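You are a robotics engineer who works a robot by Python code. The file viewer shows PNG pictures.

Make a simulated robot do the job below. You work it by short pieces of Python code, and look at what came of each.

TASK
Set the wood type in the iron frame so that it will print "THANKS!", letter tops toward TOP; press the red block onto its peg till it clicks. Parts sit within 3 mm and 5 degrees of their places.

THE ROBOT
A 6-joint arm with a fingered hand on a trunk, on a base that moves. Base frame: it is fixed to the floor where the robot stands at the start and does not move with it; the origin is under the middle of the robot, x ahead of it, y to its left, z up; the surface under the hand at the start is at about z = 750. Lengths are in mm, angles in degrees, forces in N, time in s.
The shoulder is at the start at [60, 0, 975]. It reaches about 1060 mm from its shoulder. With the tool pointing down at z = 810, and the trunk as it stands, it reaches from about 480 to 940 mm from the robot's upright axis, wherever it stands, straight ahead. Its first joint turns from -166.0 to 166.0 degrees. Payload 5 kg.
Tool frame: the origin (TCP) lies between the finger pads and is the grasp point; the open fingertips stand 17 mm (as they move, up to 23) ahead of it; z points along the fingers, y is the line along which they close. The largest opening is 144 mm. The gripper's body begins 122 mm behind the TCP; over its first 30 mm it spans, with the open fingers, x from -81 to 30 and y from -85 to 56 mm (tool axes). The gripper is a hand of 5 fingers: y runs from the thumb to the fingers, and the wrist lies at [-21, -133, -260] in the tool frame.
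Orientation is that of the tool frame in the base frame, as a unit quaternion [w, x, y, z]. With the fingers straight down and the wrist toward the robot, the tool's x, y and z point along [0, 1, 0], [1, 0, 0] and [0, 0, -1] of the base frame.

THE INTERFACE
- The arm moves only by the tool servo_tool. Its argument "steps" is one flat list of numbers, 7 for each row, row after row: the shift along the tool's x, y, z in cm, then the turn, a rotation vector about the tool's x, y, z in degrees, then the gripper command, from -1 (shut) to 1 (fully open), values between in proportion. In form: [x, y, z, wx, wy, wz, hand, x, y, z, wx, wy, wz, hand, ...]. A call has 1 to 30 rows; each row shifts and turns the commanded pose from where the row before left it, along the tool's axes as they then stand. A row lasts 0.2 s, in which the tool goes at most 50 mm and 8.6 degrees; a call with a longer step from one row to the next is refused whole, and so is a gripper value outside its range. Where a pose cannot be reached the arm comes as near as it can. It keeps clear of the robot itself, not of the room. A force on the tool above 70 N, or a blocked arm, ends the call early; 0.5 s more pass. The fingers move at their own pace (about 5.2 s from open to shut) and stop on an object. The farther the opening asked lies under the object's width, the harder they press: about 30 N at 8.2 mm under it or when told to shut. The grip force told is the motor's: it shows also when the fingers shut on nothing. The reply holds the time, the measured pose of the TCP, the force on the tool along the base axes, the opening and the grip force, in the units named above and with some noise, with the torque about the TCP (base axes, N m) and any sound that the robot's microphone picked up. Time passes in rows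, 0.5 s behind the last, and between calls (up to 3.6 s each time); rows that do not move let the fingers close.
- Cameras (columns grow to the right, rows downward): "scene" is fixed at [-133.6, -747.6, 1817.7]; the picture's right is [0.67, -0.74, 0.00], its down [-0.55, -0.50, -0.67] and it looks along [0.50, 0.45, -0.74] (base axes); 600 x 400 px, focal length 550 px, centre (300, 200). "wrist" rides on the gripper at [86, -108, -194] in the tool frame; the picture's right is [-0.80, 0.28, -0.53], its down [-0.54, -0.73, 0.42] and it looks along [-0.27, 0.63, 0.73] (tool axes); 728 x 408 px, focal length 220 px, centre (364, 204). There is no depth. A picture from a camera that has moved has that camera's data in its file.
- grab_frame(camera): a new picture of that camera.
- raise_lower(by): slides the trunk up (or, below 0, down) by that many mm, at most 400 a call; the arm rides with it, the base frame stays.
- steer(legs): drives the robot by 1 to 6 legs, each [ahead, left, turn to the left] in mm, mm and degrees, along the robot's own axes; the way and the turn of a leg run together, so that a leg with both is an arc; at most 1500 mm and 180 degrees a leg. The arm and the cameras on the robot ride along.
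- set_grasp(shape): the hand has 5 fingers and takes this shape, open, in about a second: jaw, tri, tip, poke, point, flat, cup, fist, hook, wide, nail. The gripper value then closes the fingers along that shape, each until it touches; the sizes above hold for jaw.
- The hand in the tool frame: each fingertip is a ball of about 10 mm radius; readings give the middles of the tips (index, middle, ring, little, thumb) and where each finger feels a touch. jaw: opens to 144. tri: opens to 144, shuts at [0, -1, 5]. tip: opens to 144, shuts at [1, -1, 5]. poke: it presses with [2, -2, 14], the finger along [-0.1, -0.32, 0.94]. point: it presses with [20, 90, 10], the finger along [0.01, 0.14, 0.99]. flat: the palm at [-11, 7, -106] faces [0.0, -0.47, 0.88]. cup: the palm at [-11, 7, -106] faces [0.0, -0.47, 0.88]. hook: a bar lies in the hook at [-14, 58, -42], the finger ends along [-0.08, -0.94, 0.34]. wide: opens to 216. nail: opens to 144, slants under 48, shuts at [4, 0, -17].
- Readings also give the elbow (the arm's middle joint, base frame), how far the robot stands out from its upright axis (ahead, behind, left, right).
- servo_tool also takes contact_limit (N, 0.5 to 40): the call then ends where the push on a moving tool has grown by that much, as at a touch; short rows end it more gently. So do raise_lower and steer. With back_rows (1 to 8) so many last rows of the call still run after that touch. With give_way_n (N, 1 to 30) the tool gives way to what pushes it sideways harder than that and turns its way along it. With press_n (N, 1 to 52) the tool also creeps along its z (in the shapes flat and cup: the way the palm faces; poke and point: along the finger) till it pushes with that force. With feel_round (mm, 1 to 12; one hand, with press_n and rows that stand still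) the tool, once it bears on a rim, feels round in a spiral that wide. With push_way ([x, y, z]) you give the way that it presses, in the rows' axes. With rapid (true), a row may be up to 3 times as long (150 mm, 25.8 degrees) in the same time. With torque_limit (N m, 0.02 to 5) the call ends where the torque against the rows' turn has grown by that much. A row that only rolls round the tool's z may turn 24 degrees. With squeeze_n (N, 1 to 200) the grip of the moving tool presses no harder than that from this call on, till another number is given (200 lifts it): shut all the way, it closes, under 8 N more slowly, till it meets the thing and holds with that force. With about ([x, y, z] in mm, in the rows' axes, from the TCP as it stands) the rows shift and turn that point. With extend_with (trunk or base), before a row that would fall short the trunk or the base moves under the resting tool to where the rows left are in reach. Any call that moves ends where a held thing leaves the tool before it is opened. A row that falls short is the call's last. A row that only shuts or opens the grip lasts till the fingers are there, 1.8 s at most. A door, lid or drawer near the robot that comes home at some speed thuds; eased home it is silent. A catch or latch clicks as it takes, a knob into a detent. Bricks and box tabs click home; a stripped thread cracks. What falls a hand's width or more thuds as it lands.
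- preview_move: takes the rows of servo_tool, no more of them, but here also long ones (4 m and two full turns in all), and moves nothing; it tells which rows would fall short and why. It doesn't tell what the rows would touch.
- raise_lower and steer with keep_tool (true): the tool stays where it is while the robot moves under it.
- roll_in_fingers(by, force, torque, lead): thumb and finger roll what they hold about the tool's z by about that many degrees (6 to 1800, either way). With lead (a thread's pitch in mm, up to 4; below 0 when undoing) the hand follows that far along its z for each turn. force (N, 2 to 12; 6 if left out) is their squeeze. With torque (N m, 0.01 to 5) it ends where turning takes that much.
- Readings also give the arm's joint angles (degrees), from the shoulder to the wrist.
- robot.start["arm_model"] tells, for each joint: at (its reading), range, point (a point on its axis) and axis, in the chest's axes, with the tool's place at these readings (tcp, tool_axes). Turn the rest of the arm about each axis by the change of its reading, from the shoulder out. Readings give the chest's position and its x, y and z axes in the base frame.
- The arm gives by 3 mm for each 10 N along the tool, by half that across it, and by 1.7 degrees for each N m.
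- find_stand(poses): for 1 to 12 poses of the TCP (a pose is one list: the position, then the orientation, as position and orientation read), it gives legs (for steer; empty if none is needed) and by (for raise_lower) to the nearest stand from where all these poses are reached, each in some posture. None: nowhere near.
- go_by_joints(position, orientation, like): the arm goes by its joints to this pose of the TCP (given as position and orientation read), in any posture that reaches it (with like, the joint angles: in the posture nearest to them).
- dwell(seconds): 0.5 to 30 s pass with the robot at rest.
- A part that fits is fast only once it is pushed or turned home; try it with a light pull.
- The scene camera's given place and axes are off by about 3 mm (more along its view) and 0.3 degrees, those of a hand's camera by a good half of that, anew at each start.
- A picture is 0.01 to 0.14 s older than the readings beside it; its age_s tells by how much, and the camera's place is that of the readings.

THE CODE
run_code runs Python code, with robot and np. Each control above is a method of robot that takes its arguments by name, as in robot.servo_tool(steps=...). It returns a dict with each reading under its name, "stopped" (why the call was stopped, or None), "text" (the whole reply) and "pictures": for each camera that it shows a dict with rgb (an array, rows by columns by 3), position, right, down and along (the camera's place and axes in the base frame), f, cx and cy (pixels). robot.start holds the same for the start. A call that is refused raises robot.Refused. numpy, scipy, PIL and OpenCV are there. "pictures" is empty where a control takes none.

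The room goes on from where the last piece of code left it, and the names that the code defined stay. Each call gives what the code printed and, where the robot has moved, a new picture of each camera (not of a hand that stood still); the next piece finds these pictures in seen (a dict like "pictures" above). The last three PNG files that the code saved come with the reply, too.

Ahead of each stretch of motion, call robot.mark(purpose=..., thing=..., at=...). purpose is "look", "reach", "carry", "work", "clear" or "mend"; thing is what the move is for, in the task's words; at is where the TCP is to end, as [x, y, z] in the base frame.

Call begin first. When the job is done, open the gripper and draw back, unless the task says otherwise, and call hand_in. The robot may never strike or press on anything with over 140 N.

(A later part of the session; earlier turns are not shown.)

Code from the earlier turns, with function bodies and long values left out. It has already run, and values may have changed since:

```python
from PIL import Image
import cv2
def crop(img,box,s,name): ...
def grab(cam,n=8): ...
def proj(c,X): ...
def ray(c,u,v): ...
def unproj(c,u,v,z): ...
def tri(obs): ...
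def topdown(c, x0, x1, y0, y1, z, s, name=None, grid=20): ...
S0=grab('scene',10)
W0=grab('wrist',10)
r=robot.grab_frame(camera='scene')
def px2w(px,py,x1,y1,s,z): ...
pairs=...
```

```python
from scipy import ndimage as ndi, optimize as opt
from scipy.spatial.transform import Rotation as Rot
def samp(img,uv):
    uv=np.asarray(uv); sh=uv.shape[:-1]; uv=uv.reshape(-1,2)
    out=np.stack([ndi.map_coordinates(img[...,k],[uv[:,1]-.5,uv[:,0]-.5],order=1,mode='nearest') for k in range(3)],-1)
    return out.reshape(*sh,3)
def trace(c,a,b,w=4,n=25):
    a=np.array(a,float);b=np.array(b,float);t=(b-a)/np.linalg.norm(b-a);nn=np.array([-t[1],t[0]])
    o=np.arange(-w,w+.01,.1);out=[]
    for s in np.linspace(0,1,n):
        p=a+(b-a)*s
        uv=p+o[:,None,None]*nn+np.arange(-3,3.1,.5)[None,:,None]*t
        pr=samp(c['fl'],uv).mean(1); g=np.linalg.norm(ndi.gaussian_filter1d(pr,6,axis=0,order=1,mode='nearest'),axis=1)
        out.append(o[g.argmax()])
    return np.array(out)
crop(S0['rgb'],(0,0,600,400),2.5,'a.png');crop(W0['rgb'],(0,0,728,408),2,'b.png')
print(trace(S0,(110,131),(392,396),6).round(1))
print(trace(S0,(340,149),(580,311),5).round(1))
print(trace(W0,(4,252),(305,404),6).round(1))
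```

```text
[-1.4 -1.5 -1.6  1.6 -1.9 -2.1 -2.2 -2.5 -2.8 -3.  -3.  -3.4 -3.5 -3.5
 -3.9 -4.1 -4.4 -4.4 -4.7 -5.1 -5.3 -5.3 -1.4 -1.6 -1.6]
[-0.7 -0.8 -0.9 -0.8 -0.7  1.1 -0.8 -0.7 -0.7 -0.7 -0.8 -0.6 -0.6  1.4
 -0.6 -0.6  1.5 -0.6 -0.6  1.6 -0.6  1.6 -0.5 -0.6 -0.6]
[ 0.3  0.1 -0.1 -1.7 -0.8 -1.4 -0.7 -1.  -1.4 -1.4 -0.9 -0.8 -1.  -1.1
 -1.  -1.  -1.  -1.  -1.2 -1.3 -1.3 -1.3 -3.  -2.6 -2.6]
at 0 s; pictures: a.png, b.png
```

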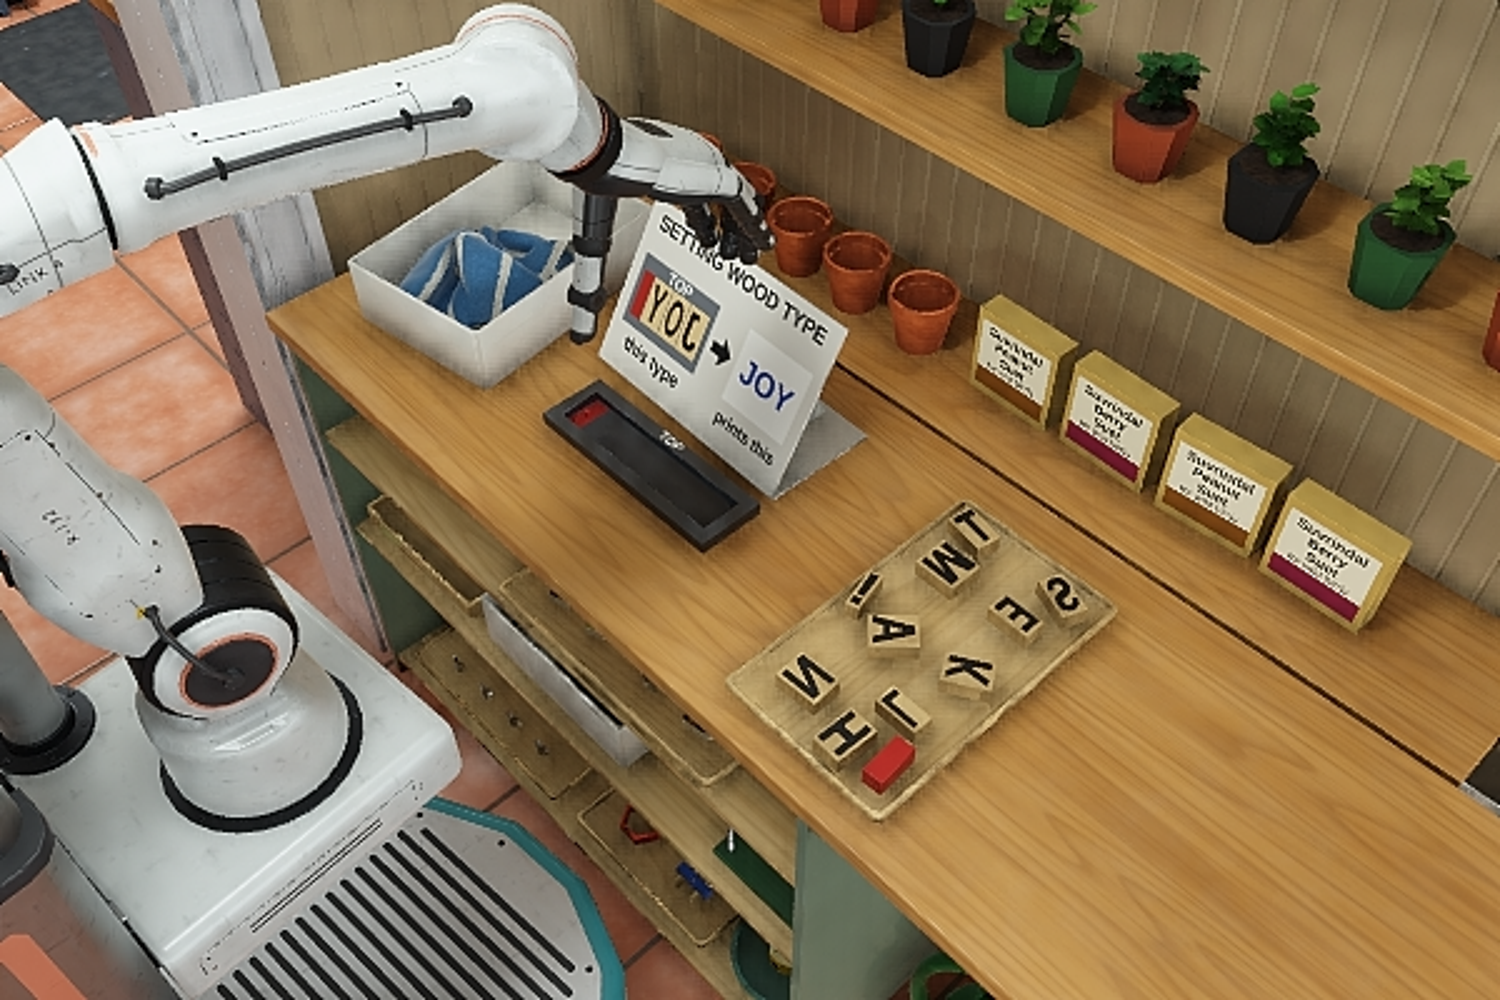

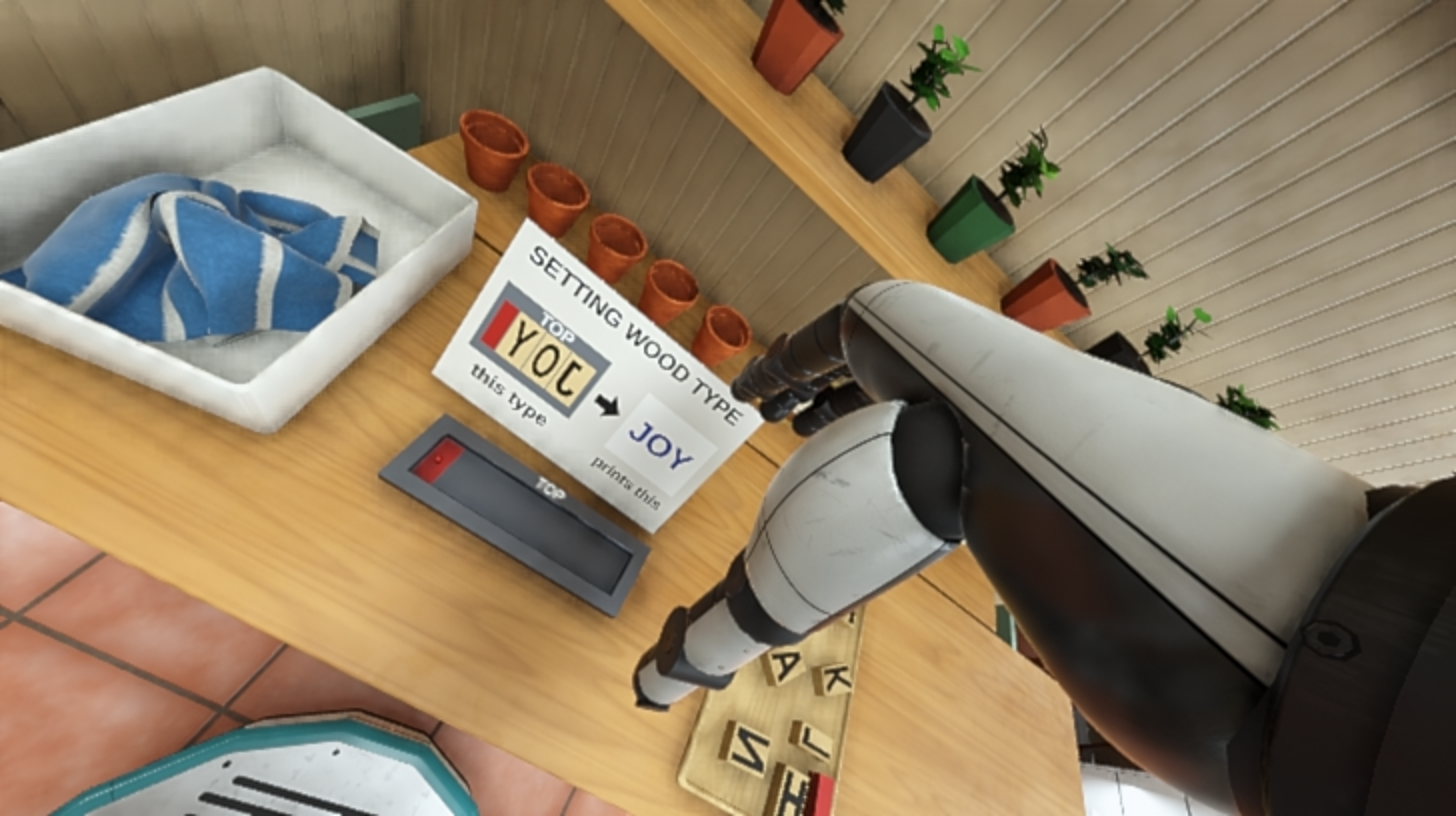

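```python
AM=robot.start['arm_model']; CH=np.array(robot.start['chest position'])
def fk(q,all=False):
    R=np.eye(3);t=np.zeros(3);pts=[]
    for i in range(7):
        a=np.array(AM['axis'][i]);p=np.array(AM['point'][i])
        pts.append(R@p+t+CH)
        if np.linalg.norm(a)==0: continue
        Ri=Rot.from_rotvec(a/np.linalg.norm(a)*np.radians(q[i]-AM['at'][i])).as_matrix()
        t=t+R@(p-Ri@p);R=R@Ri
    P=R@np.array(AM['tcp'])+t+CH; RR=R@np.array(AM['tool_axes']).T
    return (P,RR,pts) if all else (P,RR)
def Rz(psi):
    p=np.radians(psi); y=np.array([np.cos(p),np.sin(p),0]); z=np.array([0,0,-1.]); return np.stack([np.cross(y,z),y,z],1)
def ik(P,R,q0):
    def f(q):
        p,r=fk(q); return np.r_[p-P,Rot.from_matrix(r@R.T).as_rotvec()*300,q[2]]
    s=opt.least_squares(f,q0); return s.x,s.cost
def ikpath(P0,a0,P1,a1,q0,n=12):
    q=np.array(q0,float);out=[]
    for s in np.linspace(0,1,n):
        q,c=ik(np.array(P0)*(1-s)+np.array(P1)*s,Rz(a0*(1-s)+a1*s),q);out.append(q)
    return np.array(out),c
G={'T':(686,-314,75),'H':(413,-371,-7),'A':(531,-333,-40),'N':(437,-307,88),'N2':(437,-307,-92),'K':(540,-412,118),'S':(673,-427,65),'S2':(673,-427,-115),'!':(552,-281,12),'red':(419,-414,0),'fr':(540,-85,-4.5),'fl':(560,120,-4.5)}
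for k,(x,y,a) in G.items():
    qs,c=ikpath([511,-51,1061],0,[x,y,780],a,AM['at'])
    print(k,qs[-1].round(0),round(c,3),'min|j6|',np.abs(qs[:,5]).min().round(0))
print([m for m in dir(robot) if not m.startswith('_')])
```

```text
T [  36.   71.   -0.   26.   -6.  119. -152.] 0.0 min|j6| 56.0
H [  60.   14.   -0.  122.   49.   40. -111.] 0.0 min|j6| 40.0
A [ 37.  15.  -0. 121. -18.   9.  16.] 0.0 min|j6| 9.0
N [  48.   35.    0.   90.   -7.  101. -177.] 0.0 min|j6| 57.0
N2 [ 26.   9.   0. 128. -70.  48.  98.] 0.0 min|j6| 40.0
K [  43.   74.   -0.   20.  -77.  180. -248.] 2.387 min|j6| 57.0
S [  44.   79.    0.   12.   -6.  121. -148.] 356.575 min|j6| 56.0
S2 [ 25.  56.  -0.  53. -65.  89.  76.] 0.0 min|j6| 43.0
! [  42.   21.    0.  111.   44.   43. -107.] 0.0 min|j6| 42.0
red [  63.   21.   -0.  112.   41.   49. -115.] 0.0 min|j6| 47.0
fr [ 16.   4.   0. 136.  56.   9. -69.] 0.0 min|j6| 9.0
fl [-16.   7.  -0. 132. -68.  16.  76.] 0.0 min|j6| 16.0
['Refused', 'start']
at 0 s; pictures: none, as the robot has not moved
```

```python
CH0=CH.copy()
def evalstand(bx,by,dz,keys=('T','H','A','N','N2','K','S','S2','!','red','fr','fl')):
    global CH
    CH=CH0+[bx,by,dz]; out={}
    qf,c=ikpath(np.array([511,-51,1061])+[bx,by,dz],0,[545,-40,810],-4.5,AM['at'],8)
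    for k in keys:
        x,y,a=G[k]
        qs,c=ikpath([545,-40,810],-4.5,[x,y,780],a,qf[-1],10)
        out[k]=(qs,c)
    CH=CH0.copy(); return out
for by,dz in [(-200,-120),(-300,-120),(-400,-120),(-400,0),(-300,100)]:
    o=evalstand(by*0.075,by,dz); print('---',by,dz)
    for k,(qs,c) in o.items(): print(k,qs[-1].round(0),round(c,2),'minj6',np.abs(qs[:,5]).min().round(0))
```

```text
--- -200 -120
T [  22.   42.   -0.   61.    6.  101. -134.] 0.0 minj6 31.0
H [ 37. -20.   0. 139.  24.  38. -64.] 0.0 minj6 31.0
A [ 10.  -6.  -0. 126. -44.  37.  46.] 0.0 minj6 37.0
N [  31.    9.   -0.  109.    1.  100. -159.] 0.0 minj6 32.0
N2 [ -4.  -6.  -0. 126. -63.  83.  90.] 0.0 minj6 39.0
K [  29.   39.   -0.   66.  -31.  136. -198.] 0.0 minj6 31.0
S [  31.   46.   -0.   55.    5.  103. -133.] 0.0 minj6 31.0
S2 [  8.  42.   0.  61. -70. 109.  76.] 0.0 minj6 39.0
! [ 19.  -2.   0. 122.  26.  37. -66.] 0.0 minj6 29.0
red [ 44. -12.   0. 132.  29.  46. -84.] 0.0 minj6 31.0
fr [-16.  -6.   0. 126. -35.  32.  33.] 0.0 minj6 32.0
fl [-39.  11.   0. 106. -52.  48.  56.] 0.0 minj6 39.0
--- -300 -120
T [  13.   37.   -0.   68.   11.   91. -125.] 0.0 minj6 32.0
H [ 18. -28.   0. 144.   6.  33. -29.] 0.0 minj6 31.0
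A [ -5.  -6.   0. 126. -54.  47.  61.] 0.0 minj6 47.0
N [  19.    4.    0.  115.    9.   91. -148.] 0.0 minj6 31.0
N2 [-18.  -2.   0. 122. -63.  93.  96.] 0.0 minj6 47.0
K [  21.   32.    0.   76.  -20.  125. -184.] 0.0 minj6 32.0
S [  23.   37.    0.   68.   11.   91. -125.] 0.0 minj6 32.0
S2 [ -0.  42.   0.  61. -71. 115.  80.] 0.0 minj6 47.0
! [  5.  -4.   0. 124.  15.  30. -42.] 0.0 minj6 28.0
red [ 29. -22.   0. 140.  22.  38. -61.] 0.0 minj6 31.0
fr [-29.   1.   0. 119. -47.  39.  49.] 0.0 minj6 39.0
fl [-46.  22.  -0.  91. -54.  56.  58.] 0.0 minj6 47.0
--- -400 -120
T [   4.   36.    0.   70.   15.   84. -116.] 0.0 minj6 33.0
H [ -5. -29.  -0. 145. -24.  33.  15.] 0.0 minj6 33.0
A [-19.  -1.   0. 121. -59.  57.  71.] 0.0 minj6 55.0
N [   6.    2.   -0.  118.   17.   82. -135.] 0.0 minj6 30.0
N2 [-30.   6.   0. 113. -62. 101. 100.] 0.0 minj6 55.0
K [  12.   29.    0.   81.  -11.  116. -172.] 0.0 minj6 32.0
S [  15.   33.   -0.   75.   16.   82. -117.] 0.0 minj6 32.0
S2 [ -8.  45.  -0.  56. -74. 125.  80.] 0.0 minj6 55.0
! [-10.  -2.   0. 122.  -4.  27. -11.] 0.0 minj6 27.0
red [  8. -27.   0. 144.   3.  31. -24.] 0.0 minj6 31.0
fr [-39.  10.   0. 108. -52.  47.  57.] 0.0 minj6 47.0
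fl [-52.  36.   0.  71. -55.  67.  54.] 0.0 minj6 55.0
--- -400 0
T [   4.   43.   -0.   77.   23.   71. -121.] 0.0 minj6 14.0
H [ -5. -14.  -0. 153. -65.  10.  70.] 0.0 minj6 10.0
A [-19.  10.   0. 127. -70.  43.  95.] 0.0 minj6 41.0
N [   6.   13.    0.  124.   28.   66. -143.] 0.0 minj6 10.0
N2 [-30.  16.  -0. 119. -57.  83. 117.] 0.0 minj6 41.0
K [  12.   36.   -0.   88.   -3.   99. -170.] 0.0 minj6 13.0
S [  15.   40.    0.   82.   24.   70. -122.] 0.0 minj6 13.0
S2 [ -8.  50.   0.  64. -65. 108.  96.] 0.0 minj6 41.0
! [-10.  10.  -0. 128.  12.   6. -17.] 0.0 minj6 6.0
red [  8. -12.   0. 152.  55.   7. -65.] 0.0 minj6 4.0
fr [-39.  20.   0. 113. -65.  35.  80.] 0.0 minj6 35.0
fl [-52.  43.   0.  77. -58.  55.  69.] 0.0 minj6 41.0
--- -300 100
T [  13.   52.   -0.   75. -117.  -70.   86.] 0.0 minj6 6.0
H [  18.    9.   -0.  154. -205.   23.  184.] 0.0 minj6 19.0
A [  -5.   21.   -0.  133. -101.   29.  126.] 0.0 minj6 26.0
N [  19.   27.   -0.  122. -331.   62.  201.] 0.0 minj6 9.0
N2 [-18.  23.   0. 129. -62.  61. 130.] 0.0 minj6 26.0
K [  21.   48.    0.   83. -128.  -95.   59.] 0.0 minj6 8.0
S [  23.   52.    0.   76. -335.   70.  227.] 0.0 minj6 6.0
S2 [ -0.  56.  -0.  69. -61.  90. 103.] 0.0 minj6 26.0
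! [   5.   22.   -0.  131. -232.   15.  210.] 0.0 minj6 10.0
red [  29.   12.    0.  149. -238.   25.  199.] 0.0 minj6 17.0
fr [ -29.   25.   -0.  126. -104.   23.  121.] 0.0 minj6 23.0
fl [-46.  41.  -0.  97. -71.  37.  92.] 0.0 minj6 26.0
at 0 s; pictures: none, as the robot has not moved
```

```python
def Rt(psi,beta=0,gam=0):
    # beta>0: wrist leans toward tool +x ; gam: turn about tool x
    return Rz(psi)@Rot.from_rotvec([0,-np.radians(beta),0]).as_matrix()@Rot.from_rotvec([np.radians(gam),0,0]).as_matrix()
for bx,by,dz in [(-15,-150,-120),(-20,-200,-120),(-25,-250,-120),(-30,-300,-120),(-25,-250,-80)]:
    o=evalstand(bx,by,dz,('K','fr')); CH=CH0+[bx,by,dz]; print(bx,by,dz)
    q=o['K'][0][-1]; q2=o['fr'][0][-1]
    for b in [0,10,15,20,25,30]:
        q,c=ik([540,-412,780],Rt(118,b),q); qh,c=ik([540,-412,830],Rt(118,b),q); q2,c2=ik([555,50,780],Rt(-4.5,b),q2); print('  ',b,q.round(0),qh.round(0),q2.round(0))
CH=CH0.copy()
```

```text
-15 -150 -120
   0 [  33.   44.   -0.   57.  -39.  145. -207.] [  33.   44.   -0.   51.  -53.  162. -219.] [-27.   1.  -0. 119. -45.  38.  47.]
   10 [  36.   40.   -0.   64.  -26.  135. -207.] [  36.   39.    0.   59.  -34.  146. -213.] [-32.   5.  -0. 114. -57.  50.  48.]
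   15 [  38.   38.   -0.   67.  -21.  131. -209.] [  38.   37.    0.   62.  -27.  141. -213.] [-34.   7.  -0. 112. -61.  55.  47.]
   20 [  40.   37.    0.   70.  -16.  128. -212.] [  40.   35.    0.   66.  -22.  137. -215.] [-36.   9.  -0. 110. -66.  61.  46.]
   25 [  42.   36.    0.   73.  -12.  126. -215.] [  42.   34.    0.   69.  -17.  134. -217.] [-38.  12.  -0. 108. -70.  67.  44.]
   30 [  43.   35.    0.   76.   -8.  124. -218.] [  43.   33.   -0.   72.  -12.  132. -220.] [-40.  15.  -0. 105. -74.  72.  42.]
-20 -200 -120
   0 [  29.   40.    0.   64.  -31.  137. -198.] [  29.   39.   -0.   59.  -40.  149. -205.] [-32.   5.  -0. 114. -48.  42.  52.]
   10 [  32.   35.   -0.   72.  -20.  128. -200.] [  32.   34.   -0.   67.  -26.  137. -204.] [-36.   9.  -0. 109. -58.  54.  50.]
   15 [  34.   34.   -0.   75.  -15.  124. -203.] [  34.   32.   -0.   70.  -20.  133. -205.] [-38.  12.   0. 106. -62.  60.  48.]
   20 [  36.   32.   -0.   78.  -11.  121. -206.] [  36.   30.    0.   74.  -15.  130. -208.] [-40.  15.   0. 103. -66.  66.  46.]
   25 [  38.   31.    0.   81.   -6.  119. -209.] [  38.   29.    0.   77.  -11.  127. -211.] [-42.  17.   0. 101. -70.  71.  43.]
   30 [  40.   30.    0.   84.   -3.  117. -213.] [  40.   28.   -0.   80.   -6.  125. -214.] [-43.  20.   0.  98. -74.  77.  40.]
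-25 -250 -120
   0 [  25.   36.    0.   70.  -25.  131. -191.] [  25.   35.    0.   65.  -32.  141. -196.] [-37.  10.  -0. 108. -51.  46.  55.]
   10 [  28.   32.   -0.   77.  -15.  122. -194.] [  28.   30.    0.   73.  -20.  131. -197.] [-41.  15.  -0. 102. -59.  58.  51.]
   15 [  30.   30.    0.   81.  -10.  118. -197.] [  30.   28.   -0.   76.  -15.  127. -199.] [-42.  17.  -0.  99. -63.  65.  48.]
   20 [  32.   28.    0.   84.   -6.  116. -200.] [  32.   26.    0.   80.  -10.  123. -201.] [-44.  20.  -0.  96. -66.  70.  45.]
   25 [  34.   27.    0.   87.   -2.  113. -204.] [  34.   24.    0.   83.   -5.  121. -205.] [-45.  23.  -0.  92. -70.  76.  42.]
   30 [  35.   26.    0.   90.    2.  112. -209.] [  35.   23.    0.   86.   -1.  119. -209.] [-47.  26.   0.  89. -74.  82.  38.]
-30 -300 -120
   0 [  20.   34.    0.   74.  -20.  126. -184.] [  20.   32.   -0.   69.  -26.  135. -188.] [-41.  15.  -0. 101. -52.  50.  56.]
   10 [  24.   29.    0.   82.  -10.  117. -188.] [  24.   27.    0.   77.  -15.  125. -190.] [-44.  20.   0.  94. -59.  63.  51.]
   15 [  25.   27.    0.   85.   -6.  113. -191.] [  25.   25.    0.   81.  -10.  121. -192.] [-46.  23.   0.  90. -63.  69.  47.]
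   20 [  27.   25.    0.   89.   -1.  110. -195.] [  27.   23.    0.   85.   -5.  118. -195.] [-47.  26.   0.  87. -67.  75.  44.]
   25 [  29.   23.   -0.   92.    3.  108. -199.] [  29.   21.    0.   88.   -0.  115. -199.] [-48.  29.  -0.  83. -70.  81.  40.]
   30 [  31.   22.   -0.   95.    7.  106. -204.] [  31.   20.   -0.   91.    4.  113. -203.] [-50.  33.   0.  79. -74.  87.  35.]
-25 -250 -80
   0 [  25.   38.    0.   73.  -21.  123. -188.] [  25.   36.   -0.   69.  -27.  132. -191.] [-37.  13.   0. 110. -54.  41.  62.]
   10 [  28.   34.   -0.   80.  -12.  115. -193.] [  28.   31.   -0.   76.  -16.  123. -194.] [-41.  17.  -0. 104. -61.  54.  57.]
   15 [  30.   32.   -0.   83.   -7.  112. -196.] [  30.   29.   -0.   80.  -11.  120. -197.] [-42.  20.  -0. 101. -64.  60.  54.]
   20 [  32.   30.    0.   87.   -3.  110. -200.] [  32.   28.   -0.   83.   -6.  117. -200.] [-44.  23.   0.  98. -67.  66.  51.]
   25 [  34.   29.    0.   89.    1.  108. -204.] [  34.   26.    0.   86.   -2.  115. -204.] [-45.  25.   0.  95. -71.  72.  47.]
   30 [  35.   28.    0.   92.    5.  106. -209.] [  35.   25.   -0.   89.    2.  113. -209.] [-47.  28.  -0.  92. -74.  78.  44.]
at 0 s; pictures: none, as the robot has not moved
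```

```python
def show(r):
    print({k:r.get(k) for k in ['stopped','time','position','orientation','force','torque','width','grasp_force','joint angles']})
VIEWS={'W0':W0}
robot.mark(purpose='reach',thing='wood type T',at=[686,-314,785])
r=robot.steer(legs=[[-20,-170,0]]); print(r['text'])
VIEWS['W1']=grab('wrist',6)
if not r['stopped']:
    r=robot.raise_lower(by=-130); show(r)
    r=robot.set_grasp(shape='tip'); print(r['text'])
    VIEWS['W2']=grab('wrist',6)
```

```text
time: 1.3
position: [490.9, -222.0, 1061.9]
orientation: [-0.001, 0.708, 0.707, 0.002]
force: [-0.8, -2.3, 0.5]
torque: [0.17, -0.02, 0.01]
width: 143.6
grasp_force: 0.0
shape: jaw
fingertips: [[8.5, 80.4, 4.5], [-16.1, 82.3, 5.5], [-39.1, 83.1, 0.8], [-61.4, 80.1, -26.2], [-0.1, -83.0, 3.1]]
joint angles: [13.0, -20.2, 0.0, 115.5, -4.6, 57.1, -32.5]
elbow: [-44.9, -147.8, 1319.3]
trunk travel left (down, up): [-384.0, 206.0]
robot x, y, heading: [-18.5, -168.8, -0.0]
stands out: [619.0, 319.0, 319.0, 319.0]
chest position: [-19.6, -171.6, 973.6]
chest axes: [[1.0, -0.0001, 0.0001], [0.0001, 1.0, 0.0019], [-0.0001, -0.0019, 1.0]]
{'stopped': None, 'time': 3.5, 'position': [490.9, -220.8, 931.9], 'orientation': [-0.001, 0.708, 0.707, 0.001], 'force': [-0.4, 0.1, 1.2], 'torque': [0.04, -0.02, 0.0], 'width': 143.6, 'grasp_force': 0.1, 'joint angles': [13.0, -20.2, 0.0, 115.4, -4.7, 57.2, -32.6]}
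time: 4.3
position: [491.3, -219.7, 932.5]
orientation: [-0.001, 0.708, 0.706, 0.001]
force: [-0.3, -0.1, 0.4]
torque: [0.0, 0.01, 0.02]
width: 136.2
grasp_force: 0.1
shape: tip
fingertips: [[0.9, 80.4, 3.8], [-12.2, -5.5, -64.8], [-35.1, -11.4, -75.7], [-51.6, -13.0, -79.7], [-0.1, -83.0, 3.1]]
joint angles: [13.1, -20.3, 0.0, 115.5, -4.7, 57.2, -32.5]
elbow: [-41.0, -149.6, 1188.0]
trunk travel left (down, up): [-254.0, 336.0]
robot x, y, heading: [-18.3, -169.2, -0.0]
stands out: [605.0, 319.0, 319.0, 319.0]
chest position: [-20.9, -168.5, 845.0]
chest axes: [[1.0, -0.0001, -0.0003], [0.0001, 1.0, -0.0003], [0.0003, 0.0003, 1.0]]
at 8 s; pictures: scene, wrist
```

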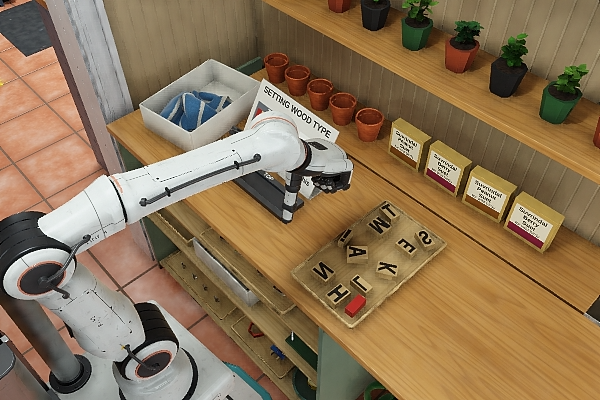

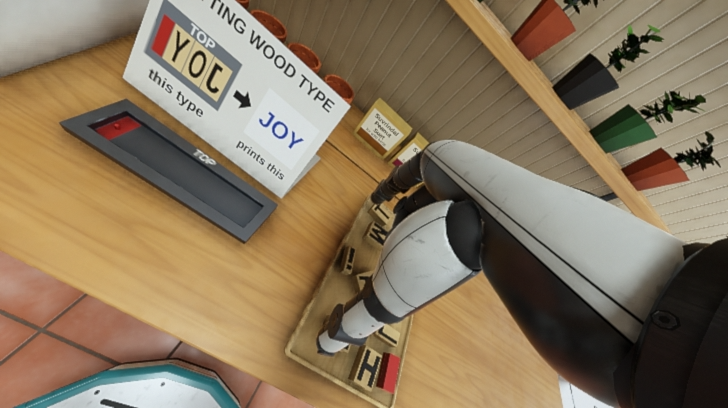

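```python
for i in range(5):
    p=robot.grab_frame(camera='wrist')['pictures']['wrist']; print(p['position'],p['along'])
VIEWS['W2']=grab('wrist',10)
ims=[topdown(VIEWS[k],480,620,-140,170,760,4) for k in ['W0','W1','W2']]
Image.fromarray(np.vstack(ims)).save('a.png')
topdown(VIEWS['W1'],360,730,-500,-230,774,4,'b.png')
```

```text
[ 384.  -135.5 1126.6] [ 0.6277 -0.2638 -0.7324]
[ 384.  -135.5 1126.6] [ 0.6277 -0.2638 -0.7324]
[ 384.  -135.5 1126.6] [ 0.6277 -0.2638 -0.7324]
[ 384.  -135.5 1126.6] [ 0.6277 -0.2638 -0.7324]
[ 384.  -135.5 1126.6] [ 0.6277 -0.2638 -0.7324]
at 18 s; pictures: a.png, b.png
```

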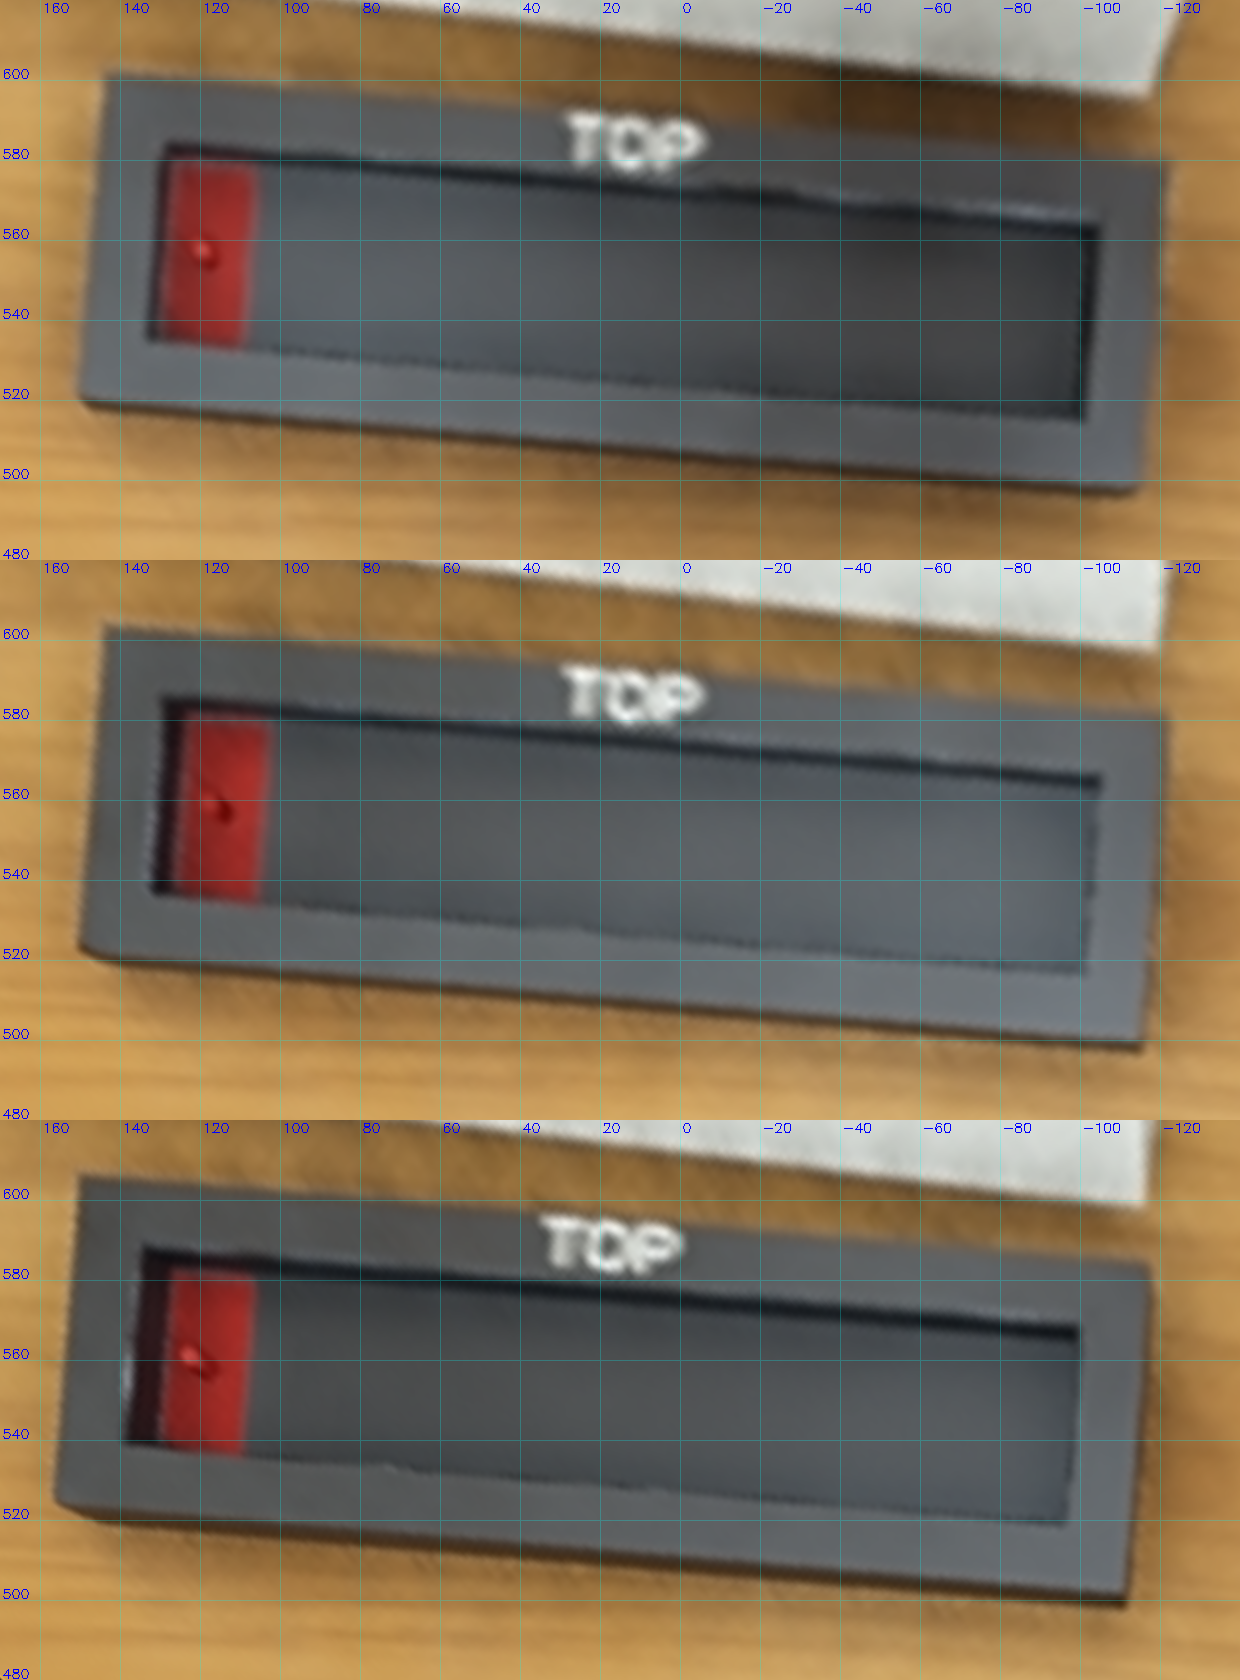

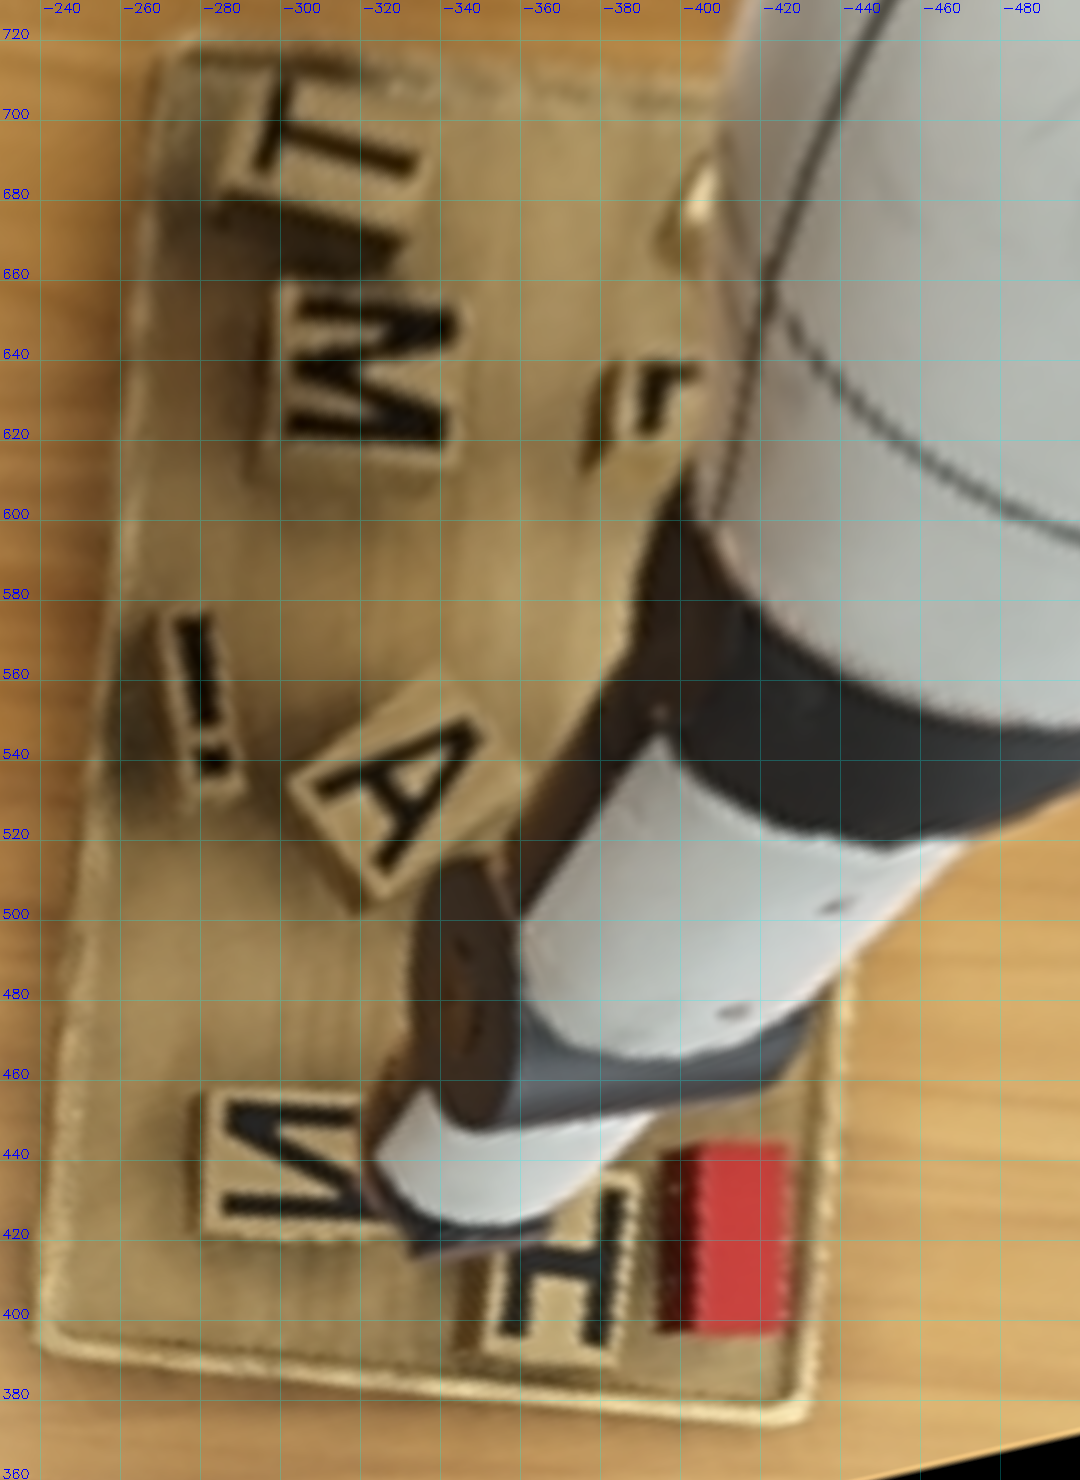

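```python
np.set_printoptions(suppress=True,linewidth=160)
g=robot.grab_frame(camera='wrist'); print({k:v for k,v in g.items() if k!='pictures'})
for k,c in list(VIEWS.items())+[('seen',seen['wrist']),('start',robot.start['pictures']['wrist']),('now',g['pictures']['wrist'])]:
    print(k,c['position'],c['right'],c['down'],c['along'])
print(r['position'],r['orientation'])
a=cv2.cvtColor(seen['wrist']['rgb'],cv2.COLOR_RGB2GRAY).astype(np.float32)[20:276,50:306];b=cv2.cvtColor(VIEWS['W2']['rgb'],cv2.COLOR_RGB2GRAY).astype(np.float32)[20:276,50:306]
print(cv2.phaseCorrelate(a,b))
print(np.abs(g['pictures']['wrist']['rgb']-VIEWS['W2']['fl']).mean())
```

```text
{'stopped': None, 'text': 'taken', 'taken': ''}
W0 [ 401.6   34.6 1256.5] [ 0.2833 -0.7964  0.5344] [-0.7263 -0.542  -0.4227] [ 0.6262 -0.2685 -0.732 ]
W1 [ 382.  -137.6 1256. ] [ 0.2836 -0.7996  0.5294] [-0.7247 -0.5402 -0.4277] [ 0.628  -0.2623 -0.7327]
W2 [ 384.  -135.5 1126.6] [ 0.284  -0.7984  0.531 ] [-0.7248 -0.5413 -0.4262] [ 0.6277 -0.2638 -0.7324]
seen [ 384.  -135.5 1126.6] [ 0.284  -0.7984  0.531 ] [-0.7248 -0.5412 -0.4262] [ 0.6277 -0.2638 -0.7324]
start [ 401.6   34.6 1256.5] [ 0.2833 -0.7964  0.5344] [-0.7263 -0.542  -0.4227] [ 0.6262 -0.2685 -0.732 ]
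now [ 384.  -135.5 1126.6] [ 0.284  -0.7984  0.531 ] [-0.7248 -0.5413 -0.4262] [ 0.6277 -0.2638 -0.7324]
[491.3, -219.7, 932.5] [-0.001, 0.708, 0.706, 0.001]
((-0.0002574522192162476, -0.007337557687918661), 0.9896662345709046)
3.524290517489047
at 20 s; pictures: none, as the robot has not moved
```

```python
handmask=np.full((408,728),255,np.uint8)
cv2.fillPoly(handmask,[np.array([(358,195),(420,135),(460,133),(690,235),(728,228),(728,408),(600,408),(480,280),(380,345),(320,365),(308,340),(370,265),(385,215)],np.int32)],0)
def klt(ca,cb,zs=(750,)):
    sift=cv2.SIFT_create(contrastThreshold=0.01)
    def det(c):
        g=cv2.resize(cv2.cvtColor(c['rgb'],cv2.COLOR_RGB2GRAY),None,fx=2,fy=2,interpolation=cv2.INTER_CUBIC)
        k,d=sift.detectAndCompute(g,cv2.resize(handmask,None,fx=2,fy=2)); return (np.array([x.pt for x in k])+.25)/2,d
    pa,da=det(ca);pb,db=det(cb)
    m=cv2.BFMatcher().knnMatch(da,db,k=2); m=[a for a,b in m if a.distance<.7*b.distance]
    A=np.array([pa[x.queryIdx] for x in m]);B=np.array([pb[x.trainIdx] for x in m]); return A,B
def camR(c): 
    M=np.stack([c['right'],c['down'],c['along']],1); u,s,vt=np.linalg.svd(M); return u@vt
def epi(ca,cb,A,B,da=np.zeros(3),db=np.zeros(3),k1=0,fs=1):
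    def rays(c,P,d):
        x=(P-[364,204])/(c['f']*fs); x=x*(1+k1*(x**2).sum(1,keepdims=True)); x=np.c_[x,np.ones(len(x))]
        x=x@(Rot.from_rotvec(d).as_matrix()@camR(c)).T; return x/np.linalg.norm(x,axis=1,keepdims=True)
    a=rays(ca,A,da);b=rays(cb,B,db);t=cb['position']-ca['position'];n=np.cross(t,a);n/=np.linalg.norm(n,axis=1,keepdims=True)
    return (n*b).sum(1)*220
MM={}
for i,j in [('W0','W1'),('W1','W2'),('W0','W2')]:
    A,B=klt(VIEWS[i],VIEWS[j]); e=epi(VIEWS[i],VIEWS[j],A,B); ok=np.abs(e)<4; MM[i,j]=(A[ok],B[ok]); print(i,j,ok.sum(),np.percentile(e[ok],[10,25,50,75,90]).round(2))
    s=opt.least_squares(lambda p:epi(VIEWS[i],VIEWS[j],A[ok],B[ok],db=p),np.zeros(3),loss='cauchy',f_scale=.2); print('  rot',np.degrees(s.x).round(2),np.median(np.abs(s.fun)))
    s=opt.least_squares(lambda p:epi(VIEWS[i],VIEWS[j],A[ok],B[ok],db=p[:3],k1=p[3]),np.zeros(4),loss='cauchy',f_scale=.2); print('  rot+k',np.degrees(s.x[:3]).round(2),s.x[3],np.median(np.abs(s.fun)))
```

```text
W0 W1 321 [-0.21  0.22  0.43  0.66  1.33]
  rot [0.13 0.09 0.12] 0.20775676719467423
  rot+k [-0.23  0.13 -0.21] 0.010384379785627649 0.18763983594801636
W1 W2 344 [-2.2  -1.83 -1.29 -0.59  0.03]
  rot [-0.52  0.16 -0.2 ] 0.2885428406981312
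  rot+k [-0.52  0.15 -0.2 ] -0.0023674611184350746 0.28866853657857633
W0 W2 134 [-0.62  0.17  0.57  0.82  1.21]
  rot [-0.21  0.4  -0.26] 0.28092587216526377
  rot+k [-0.35  0.54 -0.58] 0.015776726947434403 0.19636061233457403
at 20 s; pictures: none, as the robot has not moved
```

```python
def q2R(q): return Rot.from_quat([q[1],q[2],q[3],q[0]]).as_matrix()
names=['W0','W1','W2']
def res(p,usek):
    out=[]
    for (i,j),(A,B) in MM.items():
        a=names.index(i);b=names.index(j)
        ca=dict(VIEWS[i]);cb=dict(VIEWS[j]);ca['position']=ca['position']+p[9+3*a:12+3*a];cb['position']=cb['position']+p[9+3*b:12+3*b]
        e=epi(ca,cb,A,B,np.radians(p[3*a:3*a+3]),np.radians(p[3*b:3*b+3]),p[18]*usek,1+p[19]*usek)/.25
        out.append(np.sign(e)*np.sqrt(np.log1p(e**2)))
    out+= [p[:9]/.3,p[9:18]/1.5,p[18:]/.05]
    return np.concatenate(out)
for usek in [0,1]:
    s=opt.least_squares(res,np.zeros(20),args=(usek,)); print(s.cost,s.x.round(3))
    R0=Rot.from_rotvec(np.radians(s.x[:3])).as_matrix()@camR(W0)
    for a in [1,2]:
        Ra=Rot.from_rotvec(np.radians(s.x[3*a:3*a+3])).as_matrix()@camR(VIEWS[names[a]])
        print(names[a],'seen rel',np.degrees(Rot.from_matrix(Ra@R0.T).as_rotvec()).round(2),'reported',np.degrees(Rot.from_matrix(camR(VIEWS[names[a]])@camR(W0).T).as_rotvec()).round(2))
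for q in [[-0.001,0.708,0.707,0.002],[-0.001,0.708,0.707,0.001],[-0.001,0.708,0.706,0.001]]:
    print('tool',np.degrees(Rot.from_matrix(q2R(q)@q2R([0,.707,.707,0]).T).as_rotvec()).round(2))
```

```text
383.2239283777761 [ 0.136 -0.087  0.139 -0.007  0.003  0.052  0.079 -0.051 -0.035  1.226 -0.64  -0.394  0.202  2.409  1.001 -1.427 -1.768 -0.607  0.     0.   ]
W1 seen rel [ 0.25 -0.01  0.01] reported [ 0.4  -0.1   0.09]
W2 seen rel [ 0.22 -0.04 -0.07] reported [ 0.27 -0.08  0.1 ]
379.30998847543884 [ 0.033  0.006  0.012  0.02   0.076  0.037  0.068 -0.019 -0.048 -0.171 -1.314  0.472 -0.48   3.25   1.16   0.651 -1.936 -1.632 -0.004  0.054]
W1 seen rel [ 0.39 -0.03  0.12] reported [ 0.4  -0.1   0.09]
W2 seen rel [ 0.31 -0.1   0.04] reported [ 0.27 -0.08  0.1 ]
tool [ 0.24 -0.08 -0.08]
tool [ 0.16  0.   -0.08]
tool [ 0.16  0.   -0.16]
at 20 s; pictures: none, as the robot has not moved
```

```python
from scipy.spatial.transform import Slerp
LAST=r; LOG=[]
def pose(r=None):
    r=r or LAST; return np.array(r['position'],float),q2R(r['orientation'])
def yaw(R): return np.degrees(np.arctan2(R[1,1],R[0,1]))
def tilt(R): return np.degrees(R[:2,2]).round(2)
def torows(P0,R0,poses,gs):
    rows=[];P,R=P0,R0
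    for (Pn,Rn),g in zip(poses,gs):
        rows+=list(R.T@(Pn-P)/10)+list(np.degrees(Rot.from_matrix(R.T@Rn).as_rotvec()))+[g];P,R=Pn,Rn
    return [float(x) for x in rows]
def call(steps,quiet=False,**kw):
    global LAST
    r=robot.servo_tool(steps=steps,**kw); LAST=r; LOG.append({k:v for k,v in r.items() if k!='pictures'})
    if not quiet: rep(r)
    return r
def rep(r):
    P,R=pose(r); known={'stopped','text','time','position','orientation','force','torque','width','grasp_force','shape','fingertips','joint angles','elbow','trunk travel left (down, up)','robot x, y, heading','stands out','chest position','chest axes','pictures'}
    print('t',r['time'],'stop',r['stopped'],'P',P,'yaw %.2f'%yaw(R),'tilt',tilt(R),'F',r['force'],'T',r['torque'],'w',r['width'],'gf',r['grasp_force'],'tips',r['fingertips'][0],r['fingertips'][4],'q',r['joint angles'],'chest',r['chest position'],{k:v for k,v in r.items() if k not in known})
def gw(w): return float(np.clip(w/72-1,-1,1))
def smooth(s): return s*s*(3-2*s)
def bez(pts,s):
    pts=[np.array(p,float) for p in pts]
    while len(pts)>1: pts=[a*(1-s)+b*s for a,b in zip(pts[:-1],pts[1:])]
    return pts[0]
def plan(ctrl,R1,n,r0=0,r1=1,start=None):
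    P0,R0=start or pose(); sl=Slerp([0,1],Rot.from_matrix([R0,R1])); out=[]
    for i in range(1,n+1):
        t=i/n; u=np.clip((t-r0)/(r1-r0),0,1)
        out.append((bez([P0]+list(ctrl),smooth(t)),sl(.5*smooth(u)+.5*u).as_matrix()))
    return P0,R0,out
P0,R0,ps=plan([[620,-290,910],[689,-314,822]],Rz(75),15)
st=torows(P0,R0,ps,[gw(68)]*15)
print(robot.preview_move(steps=st)['text'])
r=call(st)
VIEWS['T1']=grab('wrist',4); c=VIEWS['T1']
print(c['position'],r['pictures'].keys())
topdown(c,620,750,-460,-250,774,5,'a.png')
```

```text
every row is in reach
fingertips at the last pose, as now bent (base frame): [[709.0, -236.0, 817.0], [699.0, -322.0, 888.0], [720.0, -333.0, 899.0], [736.0, -339.0, 908.0], [668.0, -394.0, 818.0]]
t 26.4 stop None P [ 686.7 -315.   820. ] yaw 74.83 tilt [-0.08  0.24] F [-0.6, 0.7, 0.4] T [0.04, 0.0, -0.02] w 65.6 gf 0.1 tips [-0.3, 43.6, 6.3] [0.1, -45.3, 5.3] q [23.9, 45.4, 0.0, 47.9, -0.5, 113.2, -136.3] chest [-18.7, -169.0, 845.2] {"joints allow a turn about the tool's z of": [200.0, -10.0]}
[ 574.5 -397.5 1013.3] dict_keys([])
at 26 s; pictures: scene, wrist, a.png
```

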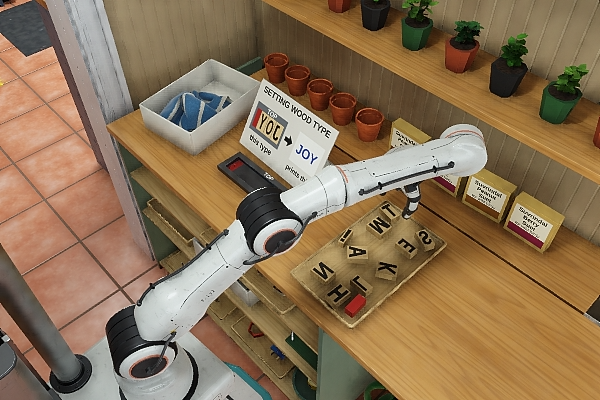

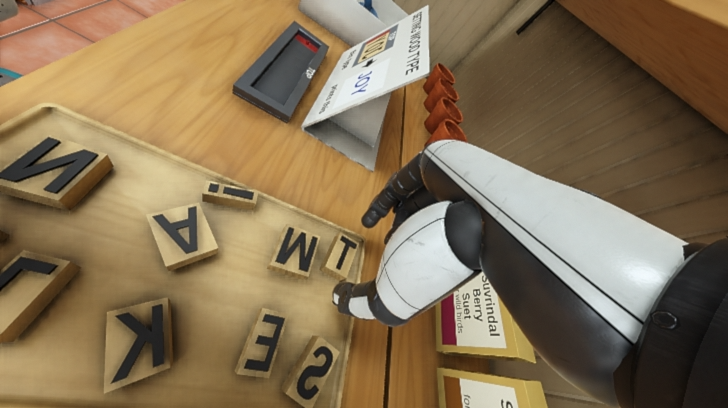

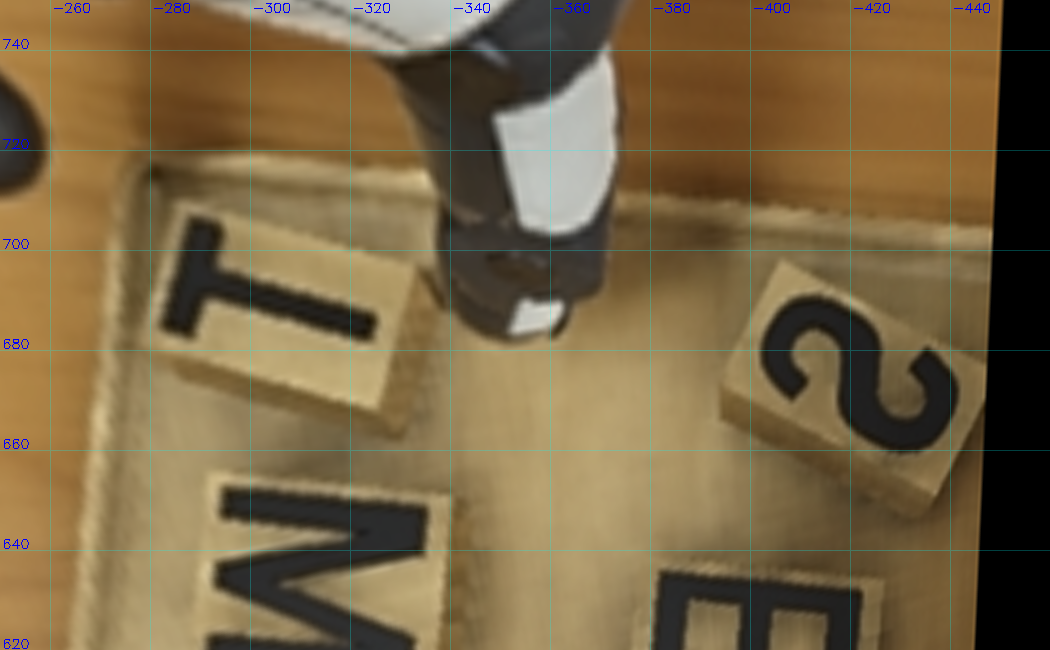

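```python
c=VIEWS['T1']
topdown(c,400,730,-460,-240,774,4.5,'a.png')
crop(c['rgb'],(180,160,420,408),5,'b.png')
crop(c['rgb'],(0,110,240,408),4.5,'c.png')
P,R=pose(); print(R.T@(c['position']-P),R.T@camR(c))
P,R=pose(robot.start); print(R.T@(W0['position']-P),R.T@camR(W0))
print(LAST['text'])
```

```text
[  87.17910276 -108.27646207 -193.48382828] [[-0.79499337 -0.54334655 -0.26974075]
 [ 0.2848168  -0.72693376  0.62485735]
 [-0.53559774  0.41993075  0.73266174]]
[  85.4 -109.4 -194.9] [[-0.79635548 -0.5419964  -0.26843594]
 [ 0.28326823 -0.72635946  0.62622763]
 [-0.5343941   0.42266043  0.7319707 ]]
time: 26.4
position: [686.7, -315.0, 820.0]
orientation: [-0.001, 0.132, 0.991, 0.002]
force: [-0.6, 0.7, 0.4]
torque: [0.04, 0.0, -0.02]
width: 65.6
grasp_force: 0.1
shape: tip
fingertips: [[-0.3, 43.6, 6.3], [-13.4, -4.3, -67.4], [-35.5, -9.9, -77.8], [-51.4, -11.9, -87.0], [0.1, -45.3, 5.3]]
joint angles: [23.9, 45.4, 0.0, 47.9, -0.5, 113.2, -136.3]
elbow: [295.0, -281.1, 1065.4]
joints allow a turn about the tool's z of: [200.0, -10.0]
trunk travel left (down, up): [-254.0, 336.0]
robot x, y, heading: [-18.3, -169.2, -0.0]
stands out: [802.0, 319.0, 319.0, 347.0]
chest position: [-18.7, -169.0, 845.2]
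chest axes: [[1.0, 0.0, -0.0015], [0.0, 1.0, 0.0003], [0.0015, -0.0003, 1.0]]
at 26 s; pictures: a.png, b.png, c.png
```

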